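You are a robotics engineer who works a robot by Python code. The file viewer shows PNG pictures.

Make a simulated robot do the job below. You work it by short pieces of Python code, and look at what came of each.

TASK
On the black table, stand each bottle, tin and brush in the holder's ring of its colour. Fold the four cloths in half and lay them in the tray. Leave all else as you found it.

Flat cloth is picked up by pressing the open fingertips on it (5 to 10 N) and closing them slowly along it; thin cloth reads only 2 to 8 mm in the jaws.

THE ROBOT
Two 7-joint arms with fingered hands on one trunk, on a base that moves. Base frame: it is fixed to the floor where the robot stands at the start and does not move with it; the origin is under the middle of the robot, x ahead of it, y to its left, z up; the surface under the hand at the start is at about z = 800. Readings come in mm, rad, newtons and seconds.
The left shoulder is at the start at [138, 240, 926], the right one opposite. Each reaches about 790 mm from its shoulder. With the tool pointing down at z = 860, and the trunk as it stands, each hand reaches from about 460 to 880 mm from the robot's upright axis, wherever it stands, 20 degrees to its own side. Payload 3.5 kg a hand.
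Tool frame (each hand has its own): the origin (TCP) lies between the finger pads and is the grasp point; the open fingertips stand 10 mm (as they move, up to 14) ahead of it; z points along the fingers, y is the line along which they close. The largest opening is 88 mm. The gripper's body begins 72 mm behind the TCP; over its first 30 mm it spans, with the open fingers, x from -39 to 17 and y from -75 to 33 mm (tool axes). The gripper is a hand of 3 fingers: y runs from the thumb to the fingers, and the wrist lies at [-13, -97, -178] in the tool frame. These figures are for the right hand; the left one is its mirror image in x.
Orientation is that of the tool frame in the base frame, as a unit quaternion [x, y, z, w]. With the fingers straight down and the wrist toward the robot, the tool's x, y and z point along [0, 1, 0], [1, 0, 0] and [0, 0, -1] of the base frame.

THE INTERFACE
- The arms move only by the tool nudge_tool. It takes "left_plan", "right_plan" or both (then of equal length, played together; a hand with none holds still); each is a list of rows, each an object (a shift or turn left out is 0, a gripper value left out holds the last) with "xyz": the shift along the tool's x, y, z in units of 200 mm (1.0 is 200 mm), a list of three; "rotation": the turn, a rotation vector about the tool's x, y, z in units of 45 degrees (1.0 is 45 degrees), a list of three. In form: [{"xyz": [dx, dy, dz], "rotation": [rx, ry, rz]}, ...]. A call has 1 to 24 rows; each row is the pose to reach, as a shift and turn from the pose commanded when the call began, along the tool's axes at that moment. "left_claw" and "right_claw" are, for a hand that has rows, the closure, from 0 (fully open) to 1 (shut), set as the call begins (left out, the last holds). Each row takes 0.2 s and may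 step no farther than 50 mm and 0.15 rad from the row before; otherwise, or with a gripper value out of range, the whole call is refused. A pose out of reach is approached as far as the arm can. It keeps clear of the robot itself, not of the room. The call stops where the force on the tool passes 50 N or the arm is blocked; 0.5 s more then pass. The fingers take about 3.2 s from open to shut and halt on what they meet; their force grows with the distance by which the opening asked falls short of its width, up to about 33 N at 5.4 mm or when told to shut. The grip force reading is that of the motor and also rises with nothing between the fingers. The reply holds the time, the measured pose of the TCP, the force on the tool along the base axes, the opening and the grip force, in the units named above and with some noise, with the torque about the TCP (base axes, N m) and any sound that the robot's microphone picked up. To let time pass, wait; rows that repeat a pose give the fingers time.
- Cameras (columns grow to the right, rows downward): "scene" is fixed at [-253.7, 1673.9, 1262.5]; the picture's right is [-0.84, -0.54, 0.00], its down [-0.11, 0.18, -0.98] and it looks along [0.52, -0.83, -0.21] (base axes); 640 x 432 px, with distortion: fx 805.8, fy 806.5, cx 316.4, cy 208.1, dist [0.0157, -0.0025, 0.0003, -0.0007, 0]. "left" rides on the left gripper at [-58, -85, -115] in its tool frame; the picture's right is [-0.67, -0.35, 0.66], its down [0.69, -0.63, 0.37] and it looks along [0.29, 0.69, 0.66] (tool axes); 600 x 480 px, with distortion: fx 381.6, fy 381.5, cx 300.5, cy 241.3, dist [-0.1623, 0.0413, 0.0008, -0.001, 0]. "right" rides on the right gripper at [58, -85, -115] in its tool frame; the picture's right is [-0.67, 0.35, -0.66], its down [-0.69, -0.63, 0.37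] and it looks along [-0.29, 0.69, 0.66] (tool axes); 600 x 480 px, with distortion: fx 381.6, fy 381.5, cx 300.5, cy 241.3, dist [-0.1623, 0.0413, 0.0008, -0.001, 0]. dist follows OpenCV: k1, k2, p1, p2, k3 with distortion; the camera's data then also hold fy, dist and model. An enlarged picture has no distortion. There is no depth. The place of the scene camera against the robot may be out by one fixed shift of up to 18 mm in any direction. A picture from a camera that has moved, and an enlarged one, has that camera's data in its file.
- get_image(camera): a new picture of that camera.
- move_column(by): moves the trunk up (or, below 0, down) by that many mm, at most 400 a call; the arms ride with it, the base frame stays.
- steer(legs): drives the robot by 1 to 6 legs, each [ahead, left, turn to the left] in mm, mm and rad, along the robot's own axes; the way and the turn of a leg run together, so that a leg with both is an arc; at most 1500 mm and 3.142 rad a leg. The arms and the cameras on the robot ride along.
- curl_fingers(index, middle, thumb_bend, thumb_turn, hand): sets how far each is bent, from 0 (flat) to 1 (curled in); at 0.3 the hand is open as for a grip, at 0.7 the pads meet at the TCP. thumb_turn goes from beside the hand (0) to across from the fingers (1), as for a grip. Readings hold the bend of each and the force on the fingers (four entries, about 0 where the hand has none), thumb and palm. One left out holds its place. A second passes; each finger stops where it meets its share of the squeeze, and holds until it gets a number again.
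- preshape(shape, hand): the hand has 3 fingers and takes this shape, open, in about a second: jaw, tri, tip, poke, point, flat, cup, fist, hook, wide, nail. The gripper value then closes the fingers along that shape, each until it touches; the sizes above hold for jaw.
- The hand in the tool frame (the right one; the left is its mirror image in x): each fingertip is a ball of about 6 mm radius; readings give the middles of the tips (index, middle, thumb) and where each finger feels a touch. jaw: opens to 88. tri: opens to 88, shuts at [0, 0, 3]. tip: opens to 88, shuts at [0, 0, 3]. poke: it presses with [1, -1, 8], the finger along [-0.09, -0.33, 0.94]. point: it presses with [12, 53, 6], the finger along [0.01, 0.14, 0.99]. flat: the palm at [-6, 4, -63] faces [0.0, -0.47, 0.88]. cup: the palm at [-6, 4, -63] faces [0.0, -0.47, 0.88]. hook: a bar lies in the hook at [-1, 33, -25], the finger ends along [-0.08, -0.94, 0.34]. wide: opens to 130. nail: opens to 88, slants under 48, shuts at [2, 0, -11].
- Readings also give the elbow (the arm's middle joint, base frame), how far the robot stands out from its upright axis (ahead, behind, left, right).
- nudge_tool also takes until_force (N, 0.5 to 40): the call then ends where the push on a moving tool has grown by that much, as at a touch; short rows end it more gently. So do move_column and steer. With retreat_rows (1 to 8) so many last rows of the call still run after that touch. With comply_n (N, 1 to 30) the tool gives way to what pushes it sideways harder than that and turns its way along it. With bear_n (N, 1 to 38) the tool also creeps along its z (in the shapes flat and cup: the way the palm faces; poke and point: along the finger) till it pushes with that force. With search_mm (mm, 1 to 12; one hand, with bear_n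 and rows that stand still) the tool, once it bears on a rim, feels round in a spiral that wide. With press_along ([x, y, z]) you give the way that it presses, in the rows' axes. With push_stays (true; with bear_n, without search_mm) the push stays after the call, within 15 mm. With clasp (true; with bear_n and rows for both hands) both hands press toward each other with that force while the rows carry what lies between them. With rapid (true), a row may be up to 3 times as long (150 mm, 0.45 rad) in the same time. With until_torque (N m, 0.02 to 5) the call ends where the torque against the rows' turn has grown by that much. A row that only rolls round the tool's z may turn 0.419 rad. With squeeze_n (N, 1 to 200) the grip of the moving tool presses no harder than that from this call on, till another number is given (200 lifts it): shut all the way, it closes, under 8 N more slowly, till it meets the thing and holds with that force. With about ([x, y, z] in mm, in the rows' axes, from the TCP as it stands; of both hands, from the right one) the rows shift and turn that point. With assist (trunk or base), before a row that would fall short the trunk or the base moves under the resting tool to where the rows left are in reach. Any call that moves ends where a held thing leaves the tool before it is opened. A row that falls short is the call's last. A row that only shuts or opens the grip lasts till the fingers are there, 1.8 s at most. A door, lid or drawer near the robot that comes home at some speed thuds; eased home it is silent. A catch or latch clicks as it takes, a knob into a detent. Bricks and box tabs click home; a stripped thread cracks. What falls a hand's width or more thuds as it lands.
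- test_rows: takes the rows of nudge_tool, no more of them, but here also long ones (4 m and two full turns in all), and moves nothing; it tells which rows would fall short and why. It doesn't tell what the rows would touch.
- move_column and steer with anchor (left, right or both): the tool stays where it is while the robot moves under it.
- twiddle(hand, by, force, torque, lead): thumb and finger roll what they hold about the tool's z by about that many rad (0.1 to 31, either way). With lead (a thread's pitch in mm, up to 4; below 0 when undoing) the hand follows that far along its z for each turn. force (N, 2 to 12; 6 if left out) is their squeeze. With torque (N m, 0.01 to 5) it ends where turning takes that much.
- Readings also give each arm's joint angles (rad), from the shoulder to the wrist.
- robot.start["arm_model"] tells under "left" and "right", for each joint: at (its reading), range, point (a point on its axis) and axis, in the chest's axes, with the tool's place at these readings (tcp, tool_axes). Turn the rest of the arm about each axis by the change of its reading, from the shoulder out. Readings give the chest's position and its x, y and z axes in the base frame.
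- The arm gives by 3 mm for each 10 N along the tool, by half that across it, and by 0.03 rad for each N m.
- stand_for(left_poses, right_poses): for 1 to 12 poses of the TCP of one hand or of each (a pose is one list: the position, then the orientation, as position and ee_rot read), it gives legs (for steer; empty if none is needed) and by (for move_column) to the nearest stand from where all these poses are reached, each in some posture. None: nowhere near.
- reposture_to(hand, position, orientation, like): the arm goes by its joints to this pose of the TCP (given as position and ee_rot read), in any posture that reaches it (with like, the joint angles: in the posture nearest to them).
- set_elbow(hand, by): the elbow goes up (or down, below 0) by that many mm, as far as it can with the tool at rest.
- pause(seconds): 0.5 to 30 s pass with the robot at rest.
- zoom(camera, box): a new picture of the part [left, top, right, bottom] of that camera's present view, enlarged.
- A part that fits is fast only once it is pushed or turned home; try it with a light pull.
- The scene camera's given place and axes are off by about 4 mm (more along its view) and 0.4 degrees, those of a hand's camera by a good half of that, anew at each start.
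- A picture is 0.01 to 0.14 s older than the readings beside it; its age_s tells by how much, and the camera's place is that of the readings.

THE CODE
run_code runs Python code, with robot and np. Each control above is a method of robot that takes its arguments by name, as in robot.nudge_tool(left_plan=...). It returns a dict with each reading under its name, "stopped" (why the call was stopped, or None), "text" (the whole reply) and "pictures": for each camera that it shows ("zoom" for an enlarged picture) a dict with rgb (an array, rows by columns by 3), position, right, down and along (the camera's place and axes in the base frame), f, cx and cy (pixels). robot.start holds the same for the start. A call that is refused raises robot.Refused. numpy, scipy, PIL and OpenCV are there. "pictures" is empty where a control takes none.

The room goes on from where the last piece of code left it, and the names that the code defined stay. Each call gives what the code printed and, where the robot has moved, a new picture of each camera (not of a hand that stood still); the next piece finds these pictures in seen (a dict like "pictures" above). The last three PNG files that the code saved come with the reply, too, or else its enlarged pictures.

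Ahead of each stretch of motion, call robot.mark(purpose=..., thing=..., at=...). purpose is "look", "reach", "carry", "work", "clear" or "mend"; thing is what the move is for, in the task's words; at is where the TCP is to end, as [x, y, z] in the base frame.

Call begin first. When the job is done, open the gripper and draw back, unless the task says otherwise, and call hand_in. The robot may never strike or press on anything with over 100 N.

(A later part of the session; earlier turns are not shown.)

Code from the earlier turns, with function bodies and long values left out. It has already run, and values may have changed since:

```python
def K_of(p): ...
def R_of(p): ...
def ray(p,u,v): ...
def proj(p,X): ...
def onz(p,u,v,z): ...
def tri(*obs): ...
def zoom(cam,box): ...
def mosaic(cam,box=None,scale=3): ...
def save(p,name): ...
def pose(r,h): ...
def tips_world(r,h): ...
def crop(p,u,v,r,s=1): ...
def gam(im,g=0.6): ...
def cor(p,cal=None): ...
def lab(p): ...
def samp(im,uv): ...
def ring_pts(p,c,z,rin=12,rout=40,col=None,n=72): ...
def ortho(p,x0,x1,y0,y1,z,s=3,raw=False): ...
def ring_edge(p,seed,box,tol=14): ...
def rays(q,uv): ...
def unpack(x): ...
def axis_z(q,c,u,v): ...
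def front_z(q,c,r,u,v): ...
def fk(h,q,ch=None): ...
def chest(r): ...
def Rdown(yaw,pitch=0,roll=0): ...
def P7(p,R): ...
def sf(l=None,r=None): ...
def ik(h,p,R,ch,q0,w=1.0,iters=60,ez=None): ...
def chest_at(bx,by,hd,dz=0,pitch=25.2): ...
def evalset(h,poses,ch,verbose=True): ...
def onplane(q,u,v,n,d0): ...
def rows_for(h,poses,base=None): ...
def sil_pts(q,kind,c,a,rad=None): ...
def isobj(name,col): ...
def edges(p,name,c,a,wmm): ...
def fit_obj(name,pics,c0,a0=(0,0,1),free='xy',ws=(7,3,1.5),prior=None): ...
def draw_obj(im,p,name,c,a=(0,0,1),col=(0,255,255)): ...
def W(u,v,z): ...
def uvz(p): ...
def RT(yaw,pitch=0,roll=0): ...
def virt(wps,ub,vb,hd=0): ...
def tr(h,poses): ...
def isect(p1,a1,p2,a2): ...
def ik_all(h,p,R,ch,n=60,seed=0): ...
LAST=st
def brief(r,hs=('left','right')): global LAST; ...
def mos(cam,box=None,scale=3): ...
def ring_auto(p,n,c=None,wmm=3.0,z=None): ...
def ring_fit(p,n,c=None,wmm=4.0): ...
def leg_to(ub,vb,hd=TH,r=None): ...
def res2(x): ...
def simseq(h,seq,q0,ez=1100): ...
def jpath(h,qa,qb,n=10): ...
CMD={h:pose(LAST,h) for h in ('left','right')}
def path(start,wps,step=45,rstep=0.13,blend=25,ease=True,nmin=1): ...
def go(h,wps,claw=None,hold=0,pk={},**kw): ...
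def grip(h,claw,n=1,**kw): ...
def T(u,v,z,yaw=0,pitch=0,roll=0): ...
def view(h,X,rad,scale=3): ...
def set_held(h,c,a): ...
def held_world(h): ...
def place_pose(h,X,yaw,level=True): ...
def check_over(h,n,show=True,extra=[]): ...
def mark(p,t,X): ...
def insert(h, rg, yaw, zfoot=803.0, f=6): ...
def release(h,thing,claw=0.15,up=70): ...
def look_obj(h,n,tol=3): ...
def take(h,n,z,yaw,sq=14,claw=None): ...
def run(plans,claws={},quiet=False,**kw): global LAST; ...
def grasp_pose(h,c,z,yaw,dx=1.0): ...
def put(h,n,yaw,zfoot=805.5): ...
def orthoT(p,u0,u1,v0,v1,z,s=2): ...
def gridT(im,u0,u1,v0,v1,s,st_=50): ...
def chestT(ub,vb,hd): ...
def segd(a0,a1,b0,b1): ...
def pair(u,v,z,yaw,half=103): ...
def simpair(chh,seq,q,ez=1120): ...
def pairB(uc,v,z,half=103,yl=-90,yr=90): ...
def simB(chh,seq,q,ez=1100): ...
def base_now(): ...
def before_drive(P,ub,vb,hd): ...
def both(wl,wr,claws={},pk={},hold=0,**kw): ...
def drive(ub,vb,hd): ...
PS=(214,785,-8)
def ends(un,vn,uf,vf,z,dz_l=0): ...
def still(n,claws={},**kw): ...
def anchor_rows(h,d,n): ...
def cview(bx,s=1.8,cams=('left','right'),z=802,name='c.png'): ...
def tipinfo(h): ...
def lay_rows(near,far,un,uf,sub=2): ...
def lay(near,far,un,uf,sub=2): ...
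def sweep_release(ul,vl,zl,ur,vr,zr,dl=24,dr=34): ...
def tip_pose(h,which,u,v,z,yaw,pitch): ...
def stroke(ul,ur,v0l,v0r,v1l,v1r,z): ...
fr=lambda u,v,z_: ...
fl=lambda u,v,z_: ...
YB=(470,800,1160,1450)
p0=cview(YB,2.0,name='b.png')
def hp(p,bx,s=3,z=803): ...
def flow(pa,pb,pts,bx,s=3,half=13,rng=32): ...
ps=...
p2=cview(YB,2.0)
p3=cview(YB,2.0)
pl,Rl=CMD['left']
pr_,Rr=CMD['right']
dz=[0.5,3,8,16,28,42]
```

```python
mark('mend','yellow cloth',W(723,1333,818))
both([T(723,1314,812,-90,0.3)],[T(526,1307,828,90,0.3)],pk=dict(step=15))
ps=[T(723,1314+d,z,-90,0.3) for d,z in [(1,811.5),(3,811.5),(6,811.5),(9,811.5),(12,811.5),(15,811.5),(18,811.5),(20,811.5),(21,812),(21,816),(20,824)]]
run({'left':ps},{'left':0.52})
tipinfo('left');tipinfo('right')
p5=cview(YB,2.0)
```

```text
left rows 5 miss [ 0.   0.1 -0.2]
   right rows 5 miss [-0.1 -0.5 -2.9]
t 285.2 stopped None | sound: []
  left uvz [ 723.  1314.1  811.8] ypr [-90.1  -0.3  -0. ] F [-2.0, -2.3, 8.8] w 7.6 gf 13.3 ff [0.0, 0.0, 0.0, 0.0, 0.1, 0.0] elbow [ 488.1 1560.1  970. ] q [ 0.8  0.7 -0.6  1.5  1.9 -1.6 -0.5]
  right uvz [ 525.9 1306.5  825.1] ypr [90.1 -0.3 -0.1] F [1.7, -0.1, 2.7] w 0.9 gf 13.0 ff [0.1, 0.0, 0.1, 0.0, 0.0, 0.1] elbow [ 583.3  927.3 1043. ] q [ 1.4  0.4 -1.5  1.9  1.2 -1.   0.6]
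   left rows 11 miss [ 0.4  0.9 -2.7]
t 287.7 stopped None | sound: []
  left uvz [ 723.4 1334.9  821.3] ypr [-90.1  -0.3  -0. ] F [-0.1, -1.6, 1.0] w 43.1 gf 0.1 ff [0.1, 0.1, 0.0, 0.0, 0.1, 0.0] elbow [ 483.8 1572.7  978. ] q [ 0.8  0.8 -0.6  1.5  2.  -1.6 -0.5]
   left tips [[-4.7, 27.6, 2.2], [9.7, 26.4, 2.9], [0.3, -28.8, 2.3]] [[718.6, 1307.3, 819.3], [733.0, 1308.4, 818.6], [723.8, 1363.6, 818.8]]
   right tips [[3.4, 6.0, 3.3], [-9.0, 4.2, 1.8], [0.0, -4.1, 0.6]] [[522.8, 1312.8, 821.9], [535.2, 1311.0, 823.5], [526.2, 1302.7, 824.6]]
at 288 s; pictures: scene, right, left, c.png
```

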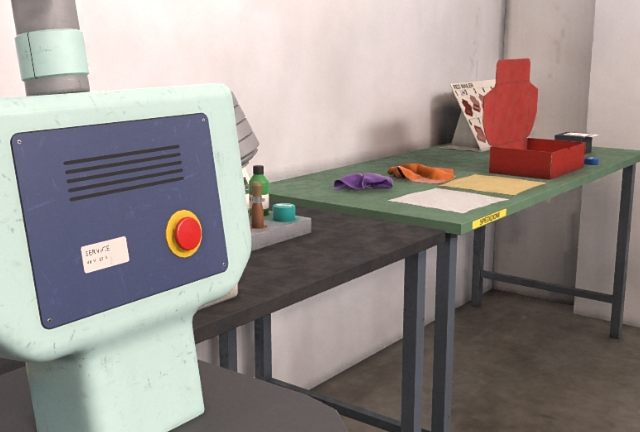

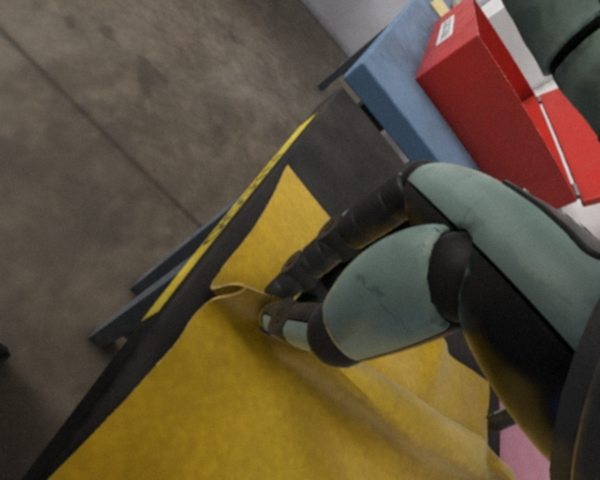

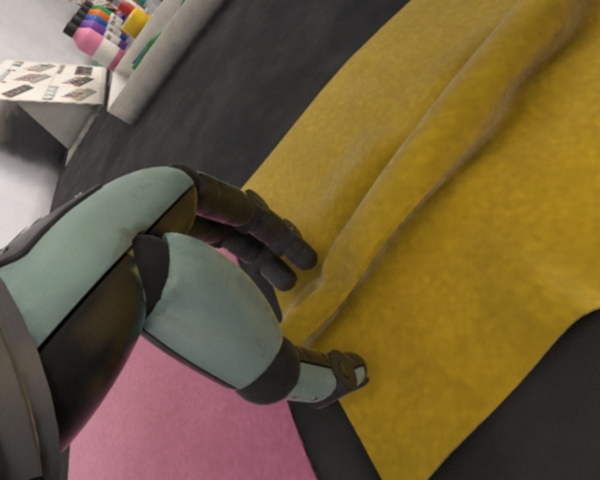

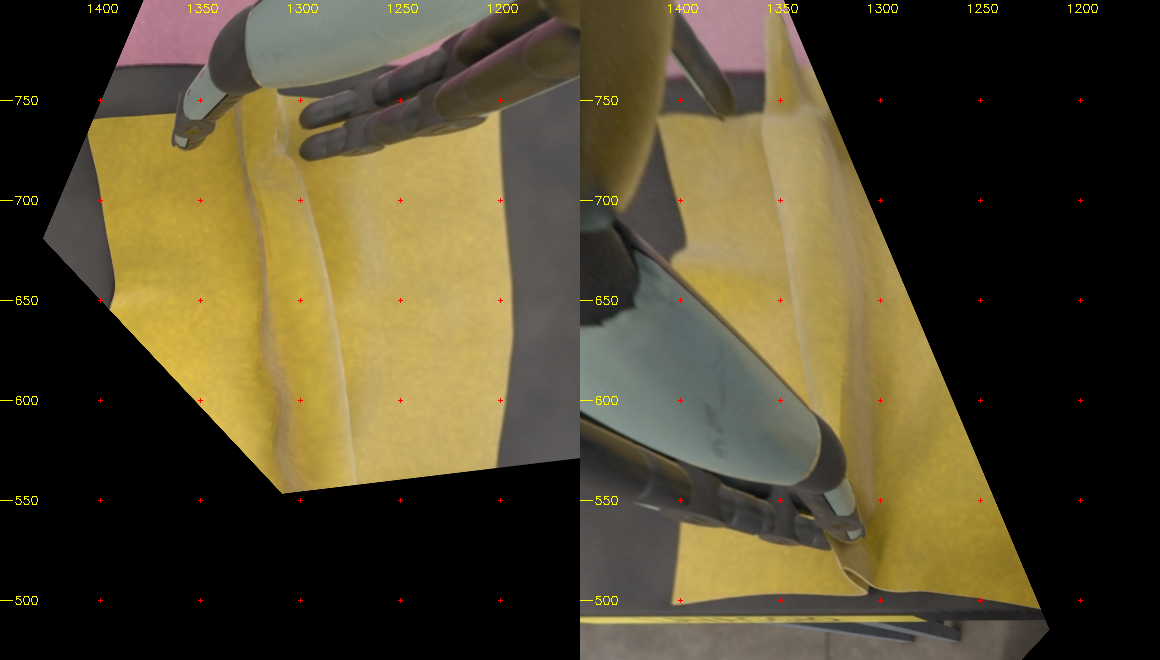

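```python
a=mos('left',[220,170,440,440],4); save(gam(a['rgb'],0.8),'b.png')
c=mos('right',[400,320,560,480],6); save(gam(c['rgb'],0.8),'d.png')
print(uvz(a['position']),uvz(c['position']))
```

```text
[ 665.7 1420.6  935.3] [ 467.8 1220.9  939.2]
at 288 s; pictures: b.png, d.png
```

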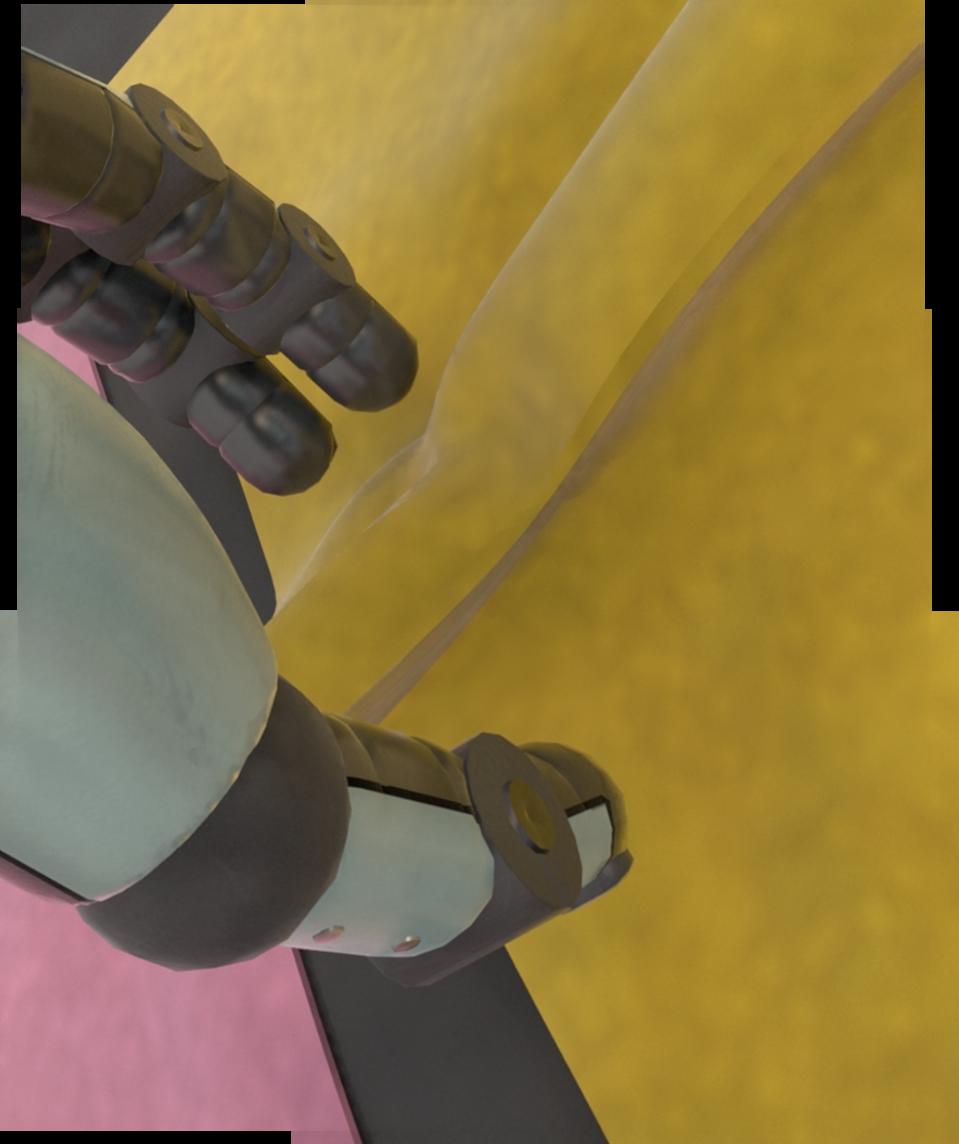

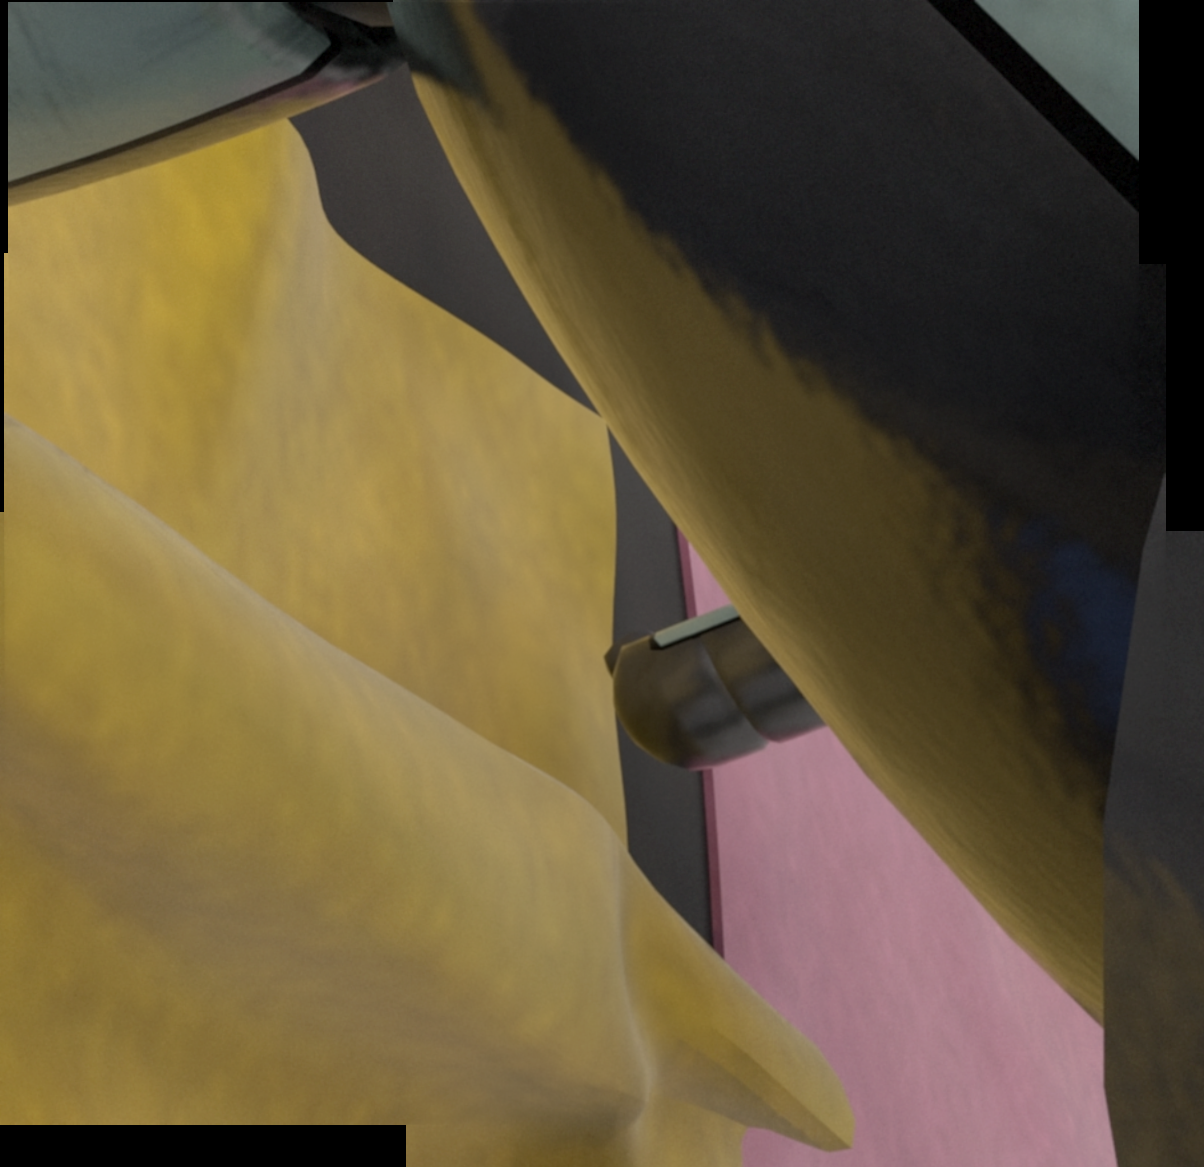

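```python
mark('mend','yellow cloth',W(723,1320,820))
go('left',[T(723,1321,820,-90,0.0),T(723,1320,813,-90,0.0)],pk=dict(step=10,blend=[4]),quiet=True)
ps=[T(723,1320+d,z,-90,0.0) for d,z in [(1,812.5),(3,812.5),(6,812.5),(9,812.5),(12,812.5),(15,812.5),(18,812.5),(21,812.5),(23,812.5),(23,813),(23,818),(21,824)]]
run({'left':ps},{'left':0.0})
go('left',[T(723,1322,823,-90,0.0)],claw=0.54,hold=5,pk=dict(step=8))
tipinfo('left');tipinfo('right')
p6=cview(YB,2.0)
```

```text
left rows 12 miss [-0.   1.3 -3.4]
t 291.9 stopped None | sound: []
  left uvz [ 723.  1342.3  820.6] ypr [-90.1   0.1   0. ] F [-1.3, -1.5, 1.4] w 87.2 gf 0.0 ff [0.0, 0.1, 0.1, 0.1, 0.1, 0.1] elbow [ 482.4 1577.6  980. ] q [ 0.8  0.8 -0.6  1.5  2.  -1.6 -0.5]
   left rows 9 miss [ 0.4  1.  -2.3]
t 293.8 stopped None | sound: []
  left uvz [ 723.4 1323.   820.7] ypr [-90.1   0.1   0. ] F [0.1, -1.6, 1.3] w 40.9 gf 0.0 ff [0.1, 0.0, 0.1, 0.1, 0.0, 0.0] elbow [ 488.3 1568.1  978. ] q [ 0.8  0.8 -0.6  1.5  2.  -1.6 -0.5]
   left tips [[-4.8, 25.8, 2.6], [8.9, 26.7, 2.9], [-1.0, -26.6, 2.5]] [[718.5, 1297.2, 818.0], [732.2, 1296.3, 817.7], [722.4, 1349.6, 818.3]]
   right tips [[3.4, 6.0, 3.3], [-9.0, 4.2, 1.8], [0.0, -4.1, 0.6]] [[523.0, 1312.8, 821.7], [535.4, 1311.0, 823.2], [526.4, 1302.7, 824.4]]
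at 294 s; pictures: scene, left, c.png
```

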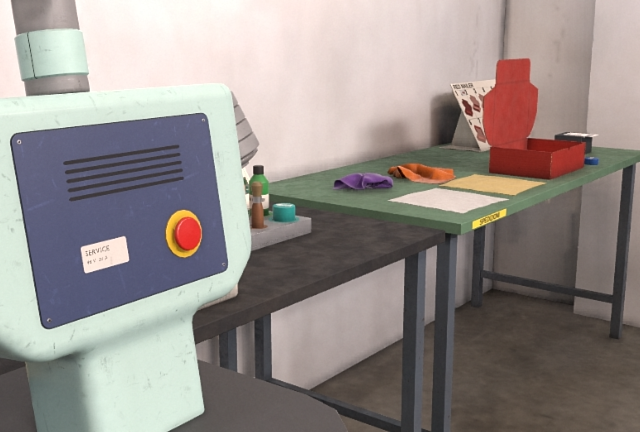

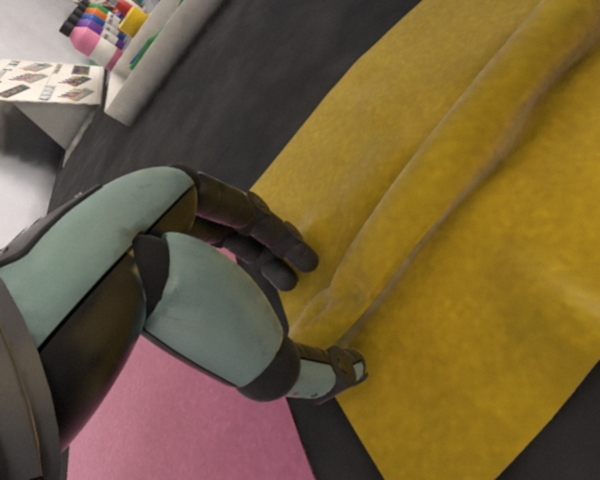

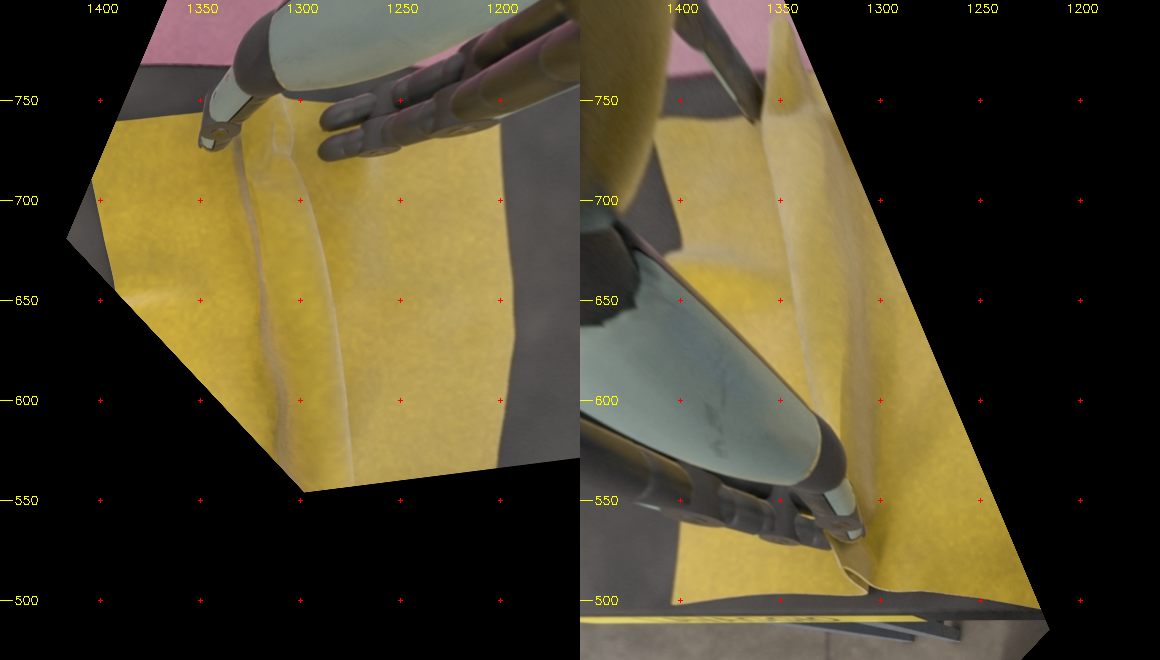

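```python
mark('mend','yellow cloth',W(723,1346,811))
go('left',[T(721,1323,813,-90,0.3)],claw=0.5,pk=dict(step=8),quiet=True)
run({'left':[CMD['left']]*3},{'left':0.5},bear_n=8)
p,R=CMD['left']
ps=[(p+W(0,d,0)-W(0,0,0),R) for d in (2,5,8,11,14,17,20,22,23,23)]
run({'left':ps},{'left':0.0},bear_n=8)
tipinfo('left')
p6=cview(YB,2.0)
```

```text
left rows 3 miss [ 0.   1.  -2.1]
t 295.5 stopped None | sound: []
  left uvz [ 721.  1324.   810.9] ypr [-90.1   0.1   0. ] F [-1.4, -2.0, 8.5] w 43.9 gf 0.1 ff [0.0, 0.1, 0.1, 0.0, 0.0, 0.0] elbow [ 485.4 1566.8  973. ] q [ 0.8  0.7 -0.6  1.5  2.  -1.6 -0.5]
   left rows 10 miss [ 0.1 -1.7 -0.9]
t 298.0 stopped None | sound: []
  left uvz [ 721.2 1345.3  810. ] ypr [-90.1  -0.7   0.1] F [-0.8, -5.7, 9.5] w 79.4 gf 0.1 ff [0.0, 0.0, 0.0, 0.0, 0.0, 0.0] elbow [ 477.3 1578.1  974. ] q [ 0.8  0.8 -0.6  1.5  2.  -1.6 -0.6]
   left tips [[-4.8, 48.9, 2.0], [9.6, 51.4, 3.0], [0.5, -51.1, 1.5]] [[716.3, 1296.4, 808.6], [730.7, 1293.8, 807.6], [721.8, 1396.4, 807.9]]
at 298 s; pictures: scene, left, c.png
```

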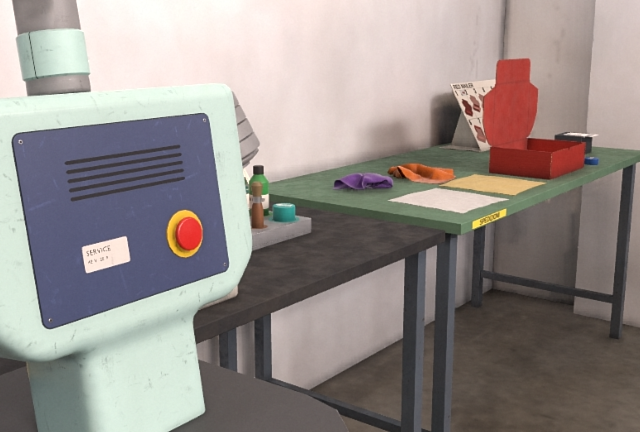

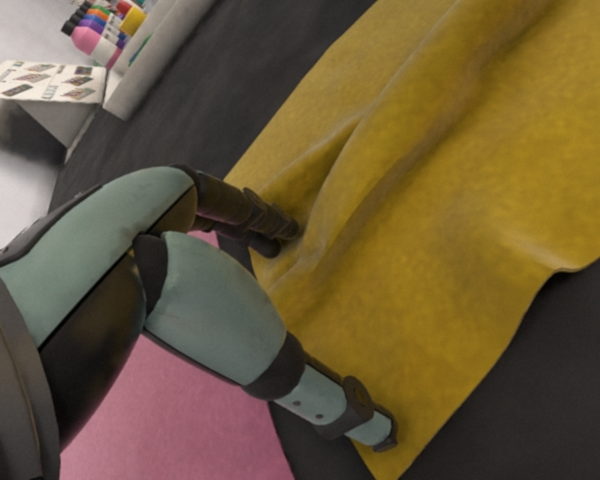

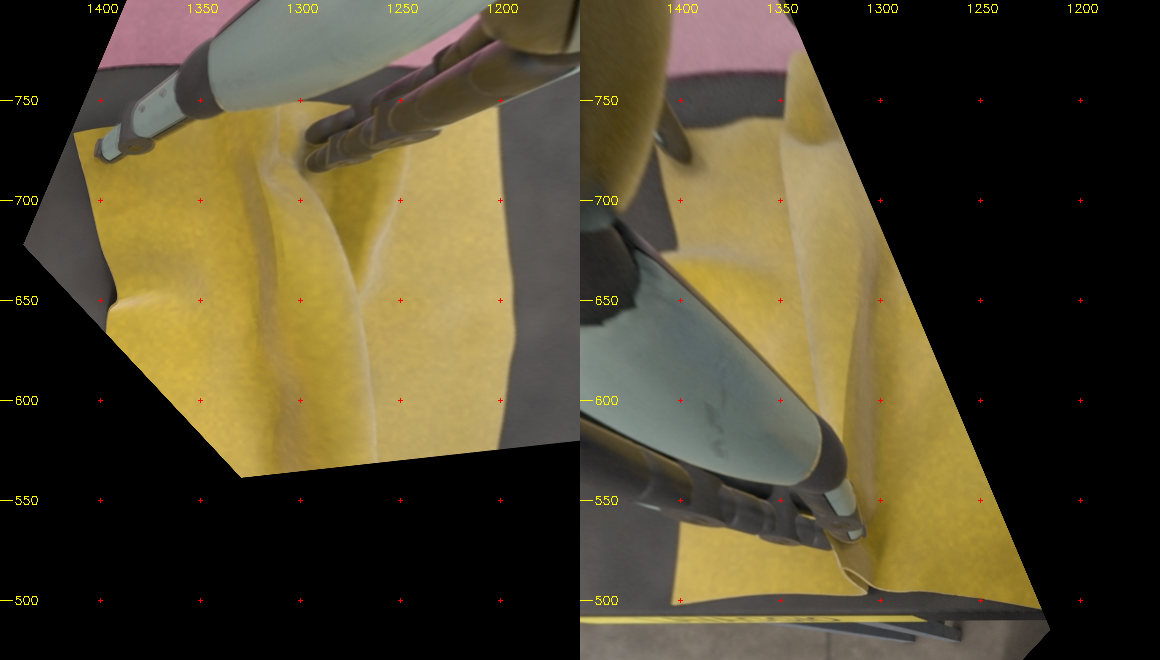

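```python
mark('mend','yellow cloth',W(723,1286,822))
go('left',[T(721,1344,830,-90,0.5),T(722,1300,838,-90,3),T(722,1225,832,-90,6),T(722,1212,820,-90,6)],claw=0.59,pk=dict(step=22,blend=[12,20,12]),hold=1)
tipinfo('left')
go('left',[tip_pose('left','thumb',722,1236,811,-90,6)],pk=dict(step=8),quiet=True)
run({'left':[CMD['left']]*3},{'left':0.57},bear_n=6)
tipinfo('left')
p,R=CMD['left']
ps=[(p+W(0,-d,0)-W(0,0,0),R) for d in (2,6,12,18,24,30,36,41,44,44)]
run({'left':ps},{'left':0.57},bear_n=6)
tipinfo('left')
v_=uvz(CMD['left'][0])[1]
go('left',[T(722,v_,832,-90,5),T(722,1250,836,-90,2),T(722,1286,826,-90,0.3)],claw=0.57,pk=dict(step=25,blend=[12,20]),hold=1)
p7=cview((470,800,1130,1430),2.0)
```

```text
left rows 10 miss [ 0.8  1.4 -4.5]
t 300.9 stopped None | sound: []
  left uvz [ 722.8 1213.4  815.5] ypr [-89.8  -5.1  -0.4] F [-0.8, -2.1, 0.8] w 36.9 gf 0.0 ff [0.0, 0.0, 0.0, 0.0, 0.0, 0.1] elbow [ 511.3 1508.1  959. ] q [ 0.9  0.5 -0.7  1.5  1.8 -1.4 -0.4]
   left tips [[-4.3, 23.0, 2.8], [9.0, 25.9, 3.3], [0.3, -23.5, 2.7]] [[718.6, 1190.3, 814.8], [731.9, 1187.4, 814.6], [723.1, 1236.6, 810.7]]
   left rows 3 miss [ 0.5  1.  -2.4]
t 302.2 stopped None | sound: []
  left uvz [ 722.2 1213.9  813.7] ypr [-89.8  -5.5  -0.7] F [-1.1, -3.0, 6.3] w 36.9 gf 0.0 ff [0.0, 0.0, 0.0, 0.1, 0.0, 0.1] elbow [ 511.3 1508.1  958. ] q [ 0.9  0.5 -0.7  1.5  1.8 -1.4 -0.4]
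   left tips [[-5.5, 24.3, 2.7], [8.8, 25.2, 2.8], [-0.6, -25.1, 3.1]] [[716.8, 1189.4, 813.4], [731.1, 1188.5, 813.3], [721.5, 1238.6, 808.2]]
   left rows 10 miss [-0.6  0.8 -0.3]
t 304.5 stopped None | sound: []
  left uvz [ 721.6 1170.7  813.4] ypr [-89.6  -5.3  -0.9] F [-1.7, 1.5, 5.0] w 37.0 gf 0.1 ff [0.1, 0.0, 0.0, 0.0, 0.0, 0.0] elbow [ 522.3 1478.   957. ] q [ 0.9  0.5 -0.7  1.4  1.8 -1.4 -0.4]
   left tips [[-5.5, 24.3, 2.7], [8.8, 25.2, 2.8], [0.2, -24.0, 1.6]] [[716.2, 1146.2, 813.0], [730.5, 1145.4, 812.9], [721.7, 1194.4, 809.5]]
   left rows 8 miss [ 0.5  0.1 -2. ]
t 306.3 stopped None | sound: []
  left uvz [ 722.5 1286.1  824. ] ypr [-90.1  -0.6   0.1] F [-1.2, -2.8, 1.8] w 37.4 gf 0.0 ff [0.1, 0.1, 0.1, 0.0, 0.0, 0.0] elbow [ 500.8 1553.3  978. ] q [ 0.9  0.7 -0.7  1.5  1.9 -1.5 -0.4]
at 306 s; pictures: scene, left, c.png
```

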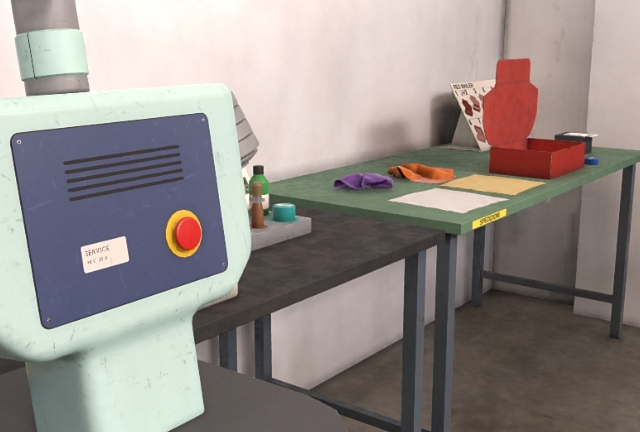

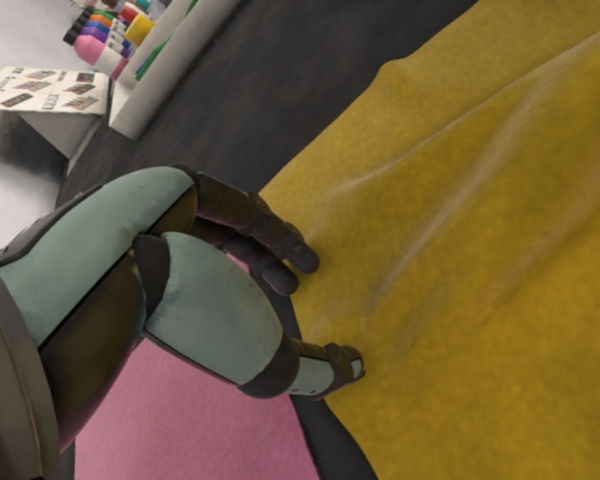

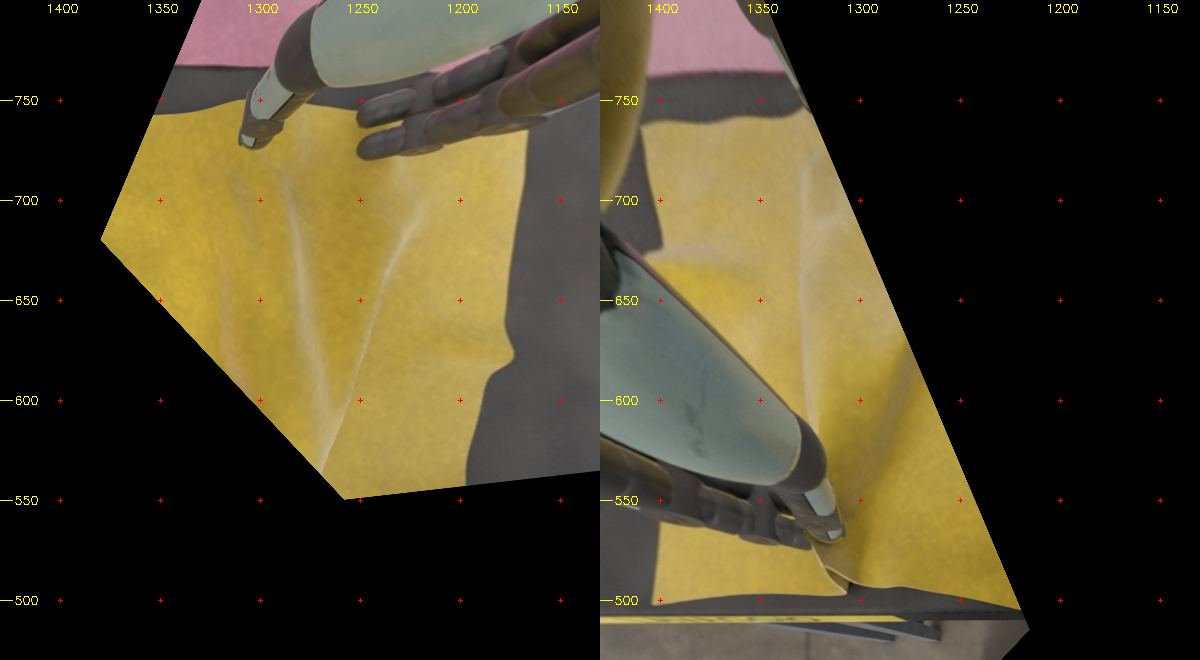

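```python
mark('work','yellow cloth',W(722,1267,811))
go('left',[T(722,1284,813.5,-90,0.2)],claw=0.56,pk=dict(step=8),quiet=True)
run({'left':[CMD['left']]*3},{'left':0.56},bear_n=6.5)
tipinfo('left')
YB=(470,800,1130,1430)
p8=cview(YB,2.0,name='b.png')
p,R=CMD['left']
ps=[(p+W(0,-d,0)-W(0,0,0),R) for d in (4,8,11,14,16,17,17)]
run({'left':ps},{'left':0.85},bear_n=6.5,squeeze_n=15)
tipinfo('left')
p9=cview(YB,2.0)
flow(p8[0],p9[0],[(700,1335),(695,1215),(695,1190)],YB,rng=45)
flow(p8[1],p9[1],[(715,1375),(715,1350)],YB,rng=45)
```

```text
left rows 3 miss [ 0.8 -0.  -2.2]
t 308.0 stopped None | sound: []
  left uvz [ 722.8 1284.   811.3] ypr [-90.1  -0.5   0.1] F [0.3, -0.7, 6.2] w 39.3 gf 0.1 ff [0.0, 0.1, 0.0, 0.0, 0.0, 0.1] elbow [ 499.3 1548.1  973. ] q [ 0.9  0.7 -0.7  1.5  1.9 -1.5 -0.5]
   left tips [[-5.3, 24.9, 2.9], [8.8, 25.2, 2.8], [-0.7, -26.1, 3.5]] [[717.4, 1259.0, 808.6], [731.5, 1258.7, 808.7], [722.1, 1310.0, 807.6]]
   left rows 7 miss [-0.3 -0.5 -1.2]
t 309.9 stopped None | sound: []
  left uvz [ 722.5 1266.4  810.1] ypr [-90.1  -0.6   0.1] F [-0.9, -1.2, 6.3] w 10.8 gf 2.8 ff [0.1, 0.0, 0.1, 0.1, 0.0, 0.0] elbow [ 504.3 1538.6  970. ] q [ 0.9  0.7 -0.7  1.5  1.9 -1.5 -0.5]
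   left tips [[-5.4, 8.0, 2.5], [9.2, 9.4, 2.0], [-1.1, -5.3, 0.0]] [[717.1, 1258.4, 807.7], [731.6, 1257.0, 808.2], [721.4, 1271.7, 810.0]]
(700, 1335) du 11.7 dv 44.7 q 1.00
(695, 1215) du 0.3 dv 42.3 q 0.30
(695, 1190) du -0.3 dv 0.7 q 0.93
(715, 1375) du -3.3 dv -36.0 q 0.31
(715, 1350) du -4.7 dv -2.3 q 0.36
at 310 s; pictures: scene, left, b.png, c.png
```

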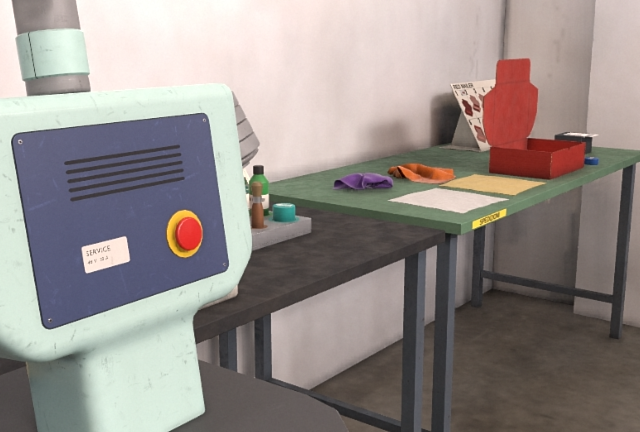

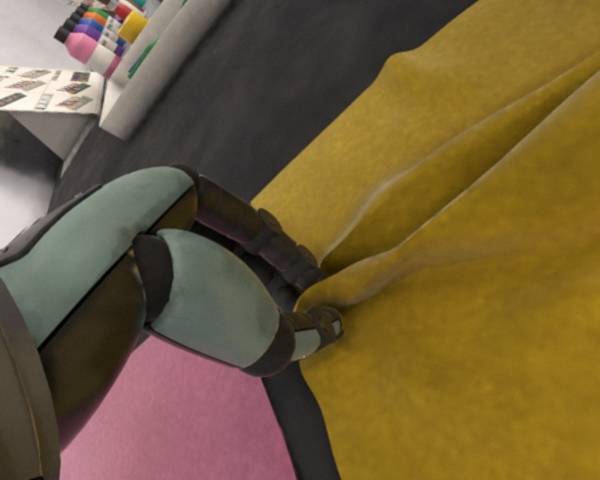

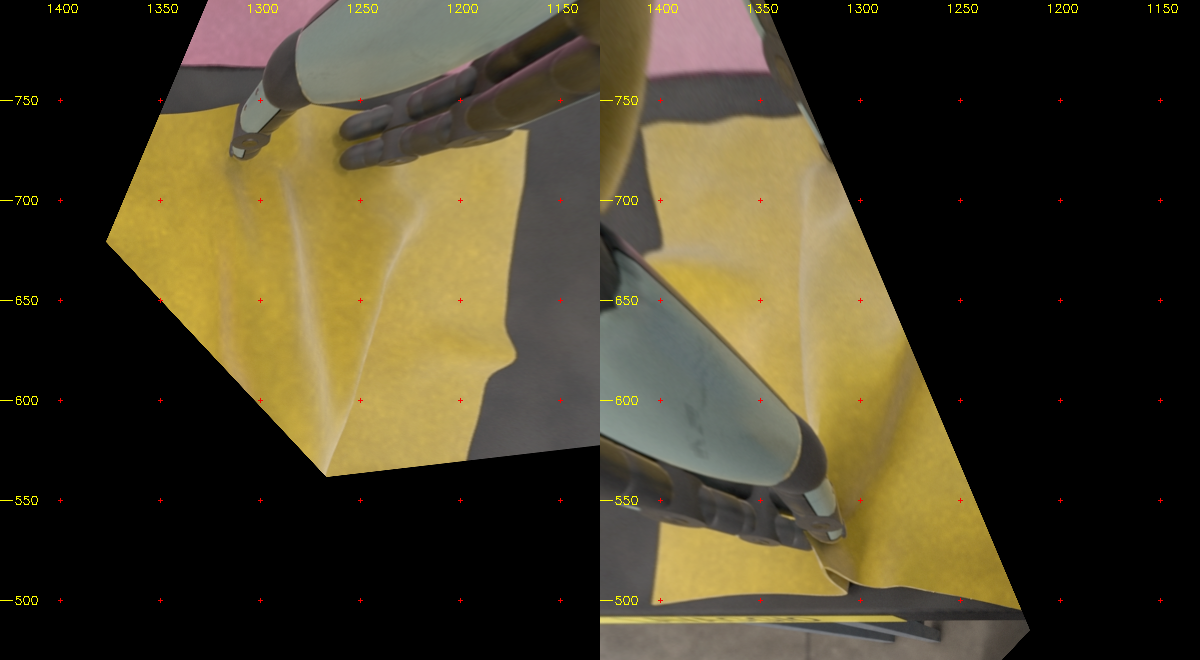

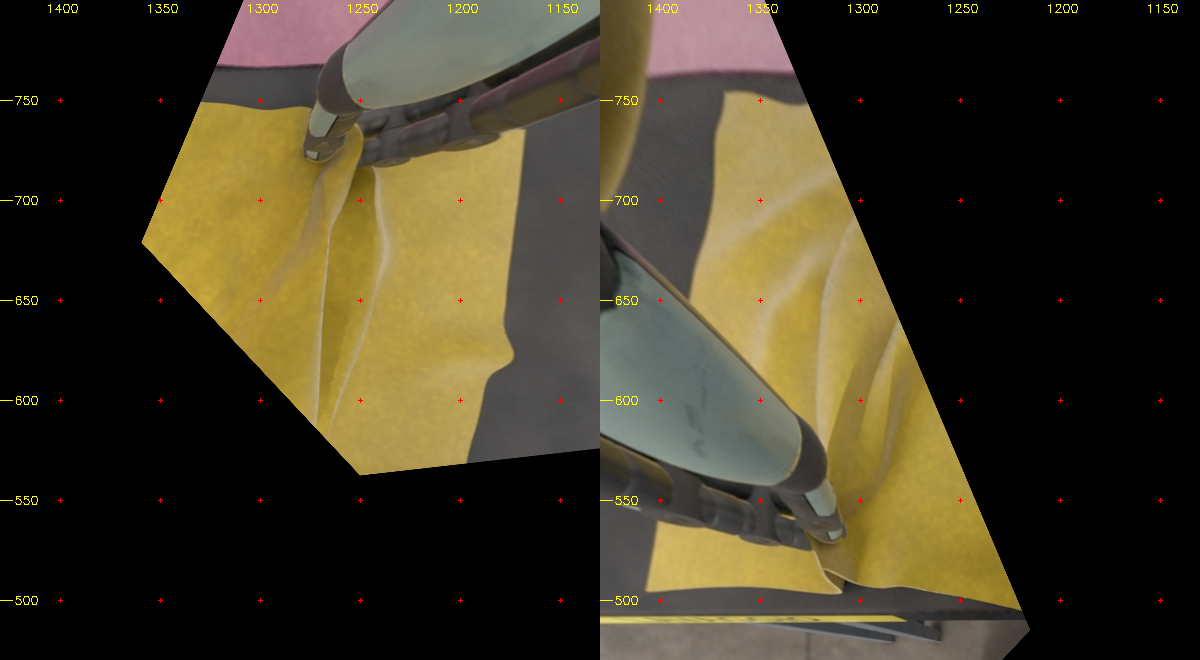

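```python
run({'left':[CMD['left']]*3},{'left':0.93},bear_n=6.5,squeeze_n=14)
mark('carry','yellow cloth',W(724,1280,870))
pl,Rl=CMD['left'];pr_,Rr=CMD['right']
dz=[0.5,3,8,16,28,42,54]
run({'left':[(pl+W(d/54*1,d/54*12,d)-W(0,0,0),Rl) for d in dz],'right':[(pr_+W(0,-d/54*10,max(0,d-17)*37/37)-W(0,0,0),Rr) for d in dz]},{'left':1,'right':1},squeeze_n=13)
tipinfo('left');tipinfo('right')
p4=cview(YB,2.0)
```

```text
left rows 3 miss [0.3 0.1 0.4]
t 311.7 stopped None | sound: []
  left uvz [ 722.8 1266.6  810.5] ypr [-90.1  -0.6   0.1] F [-0.6, -1.2, 7.2] w 5.7 gf 2.9 ff [0.0, 0.0, 0.1, 0.1, 0.0, 0.0] elbow [ 504.3 1538.6  971. ] q [ 0.9  0.7 -0.7  1.5  1.9 -1.5 -0.5]
   left rows 7 miss [-0.1 -0.1 -1.7]
   right rows 7 miss [ 0.2 -0.5 -2.8]
t 313.7 stopped None | sound: []
  left uvz [ 723.7 1278.5  862.8] ypr [-90.1  -0.5   0.2] F [0.1, -1.5, 1.0] w 2.9 gf 13.0 ff [0.1, 0.0, 0.0, 0.0, 0.1, 0.0] elbow [ 512.7 1555.5  999. ] q [ 1.   0.7 -0.7  1.6  2.  -1.6 -0.4]
  right uvz [ 526.2 1296.5  862.2] ypr [90.1 -0.3 -0.2] F [0.7, 2.0, -1.7] w 0.9 gf 13.1 ff [0.0, 0.1, 0.0, 0.0, 0.1, 0.1] elbow [ 592.3  917.2 1070. ] q [ 1.4  0.4 -1.4  2.   1.3 -1.   0.7]
   left tips [[-5.4, 6.3, 3.1], [9.1, 4.8, 2.3], [0.6, -6.4, 2.4]] [[718.3, 1272.2, 859.7], [732.8, 1273.7, 860.6], [724.3, 1284.9, 860.4]]
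   right tips [[3.4, 6.0, 3.3], [-9.0, 4.2, 1.8], [0.0, -4.1, 0.6]] [[522.8, 1302.5, 858.9], [535.2, 1300.8, 860.5], [526.2, 1292.4, 861.6]]
at 314 s; pictures: scene, right, left, c.png
```

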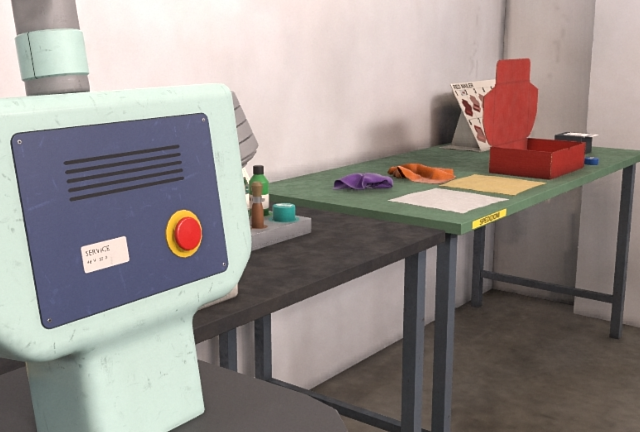

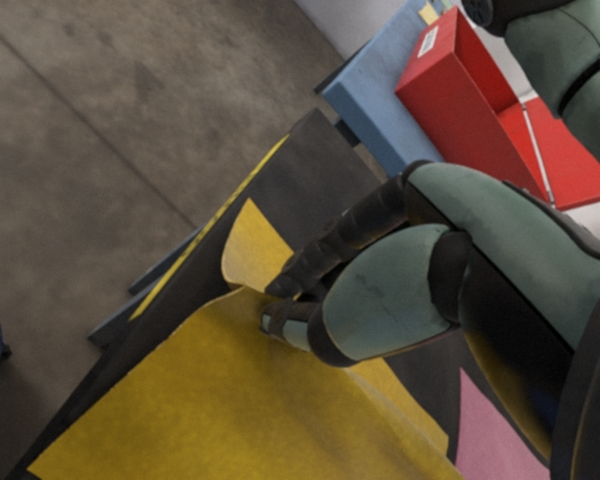

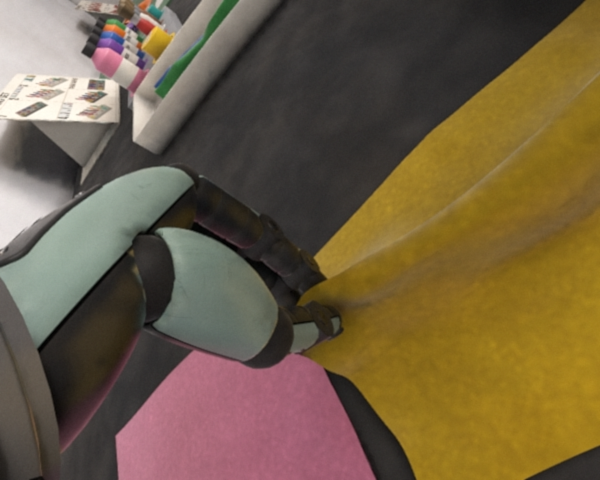

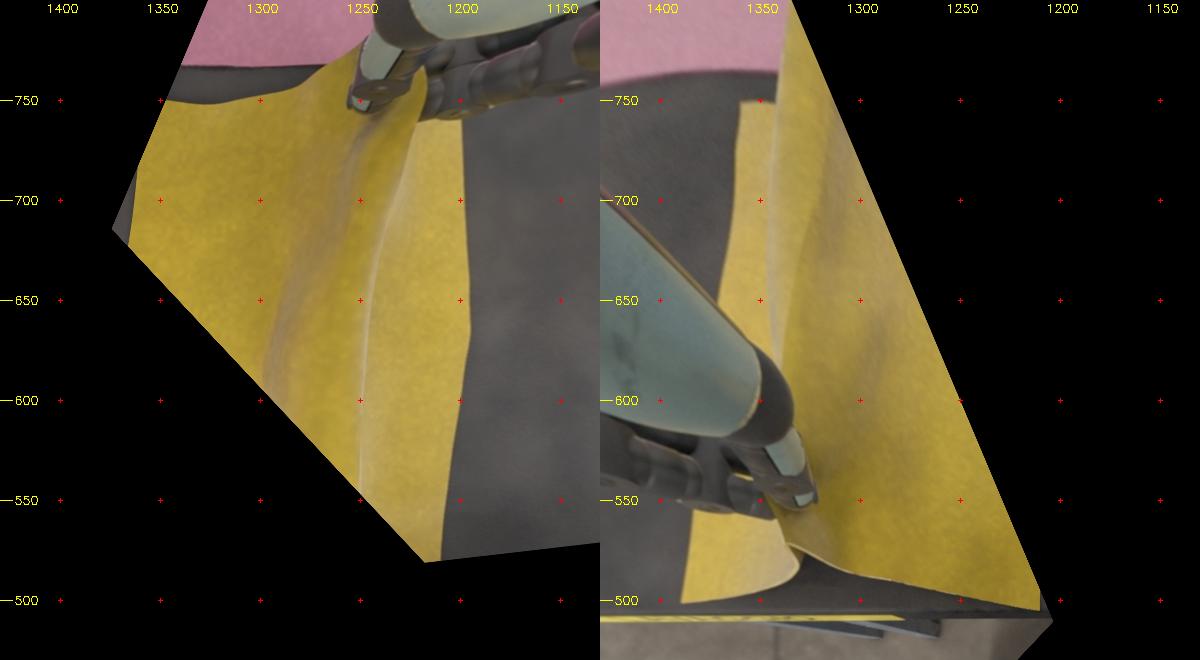

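```python
mark('carry','yellow cloth',W(805,690,834))
L=before_drive(T(803,812,978,-90),*PS); R_=before_drive(T(605,812,977,90),*PS)
print(uvz(L[0]),uvz(R_[0]))
both([T(726,1280,930,-90),L],[T(528,1292,930,90),R_],pk=dict(step=32,blend=[45]))
r=drive(*PS)
save(gam(mos('scene',[10,160,220,335],5)['rgb'],0.8),'d.png')
```

```text
[ 798.8 1280.8  978. ] [ 603.1 1250.9  977. ]
   left rows 7 miss [-0.3 -0.7 -2. ]
   right rows 7 miss [-0.1  0.1 -2.6]
t 315.7 stopped None | sound: []
  left uvz [ 798.5 1280.1  976. ] ypr [-81.5  -0.    0.1] F [-0.7, -1.6, 0.6] w 2.9 gf 12.8 ff [0.0, 0.0, 0.0, 0.0, 0.0, 0.1] elbow [ 561.5 1529.1 1077. ] q [ 1.3  0.7 -0.7  1.3  2.1 -1.7 -0.2]
  right uvz [ 603.  1251.   974.4] ypr [98.3  0.2  0. ] F [-0.2, 1.2, 0.2] w 0.9 gf 13.3 ff [0.0, 0.0, 0.0, 0.1, 0.0, 0.1] elbow [ 596.8  871.4 1146. ] q [ 1.6  0.6 -1.2  1.9  2.  -1.1  0.1]
t 318.8 stopped None | sound: []
  left uvz [800.5 808.6 975.7] ypr [-90.2   0.3   0.2] F [-0.7, -2.9, 1.0] w 2.7 gf 12.9 ff [0.0, 0.0, 0.1, 0.0, 0.1, 0.1] elbow [ 604.5 1090.2 1078. ] q [ 1.3  0.7 -0.7  1.3  2.1 -1.7 -0.2]
  right uvz [602.4 808.9 974.5] ypr [89.6  0.2  0. ] F [-0.2, 0.5, 0.7] w 0.9 gf 12.9 ff [0.0, 0.0, 0.0, 0.0, 0.0, 0.0] elbow [ 539.2  434.7 1146. ] q [ 1.6  0.6 -1.2  1.9  2.  -1.1  0.1]
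base [210.8 783.    0. ] -8.265578642165922
at 320 s; pictures: scene, right, left, d.png
```

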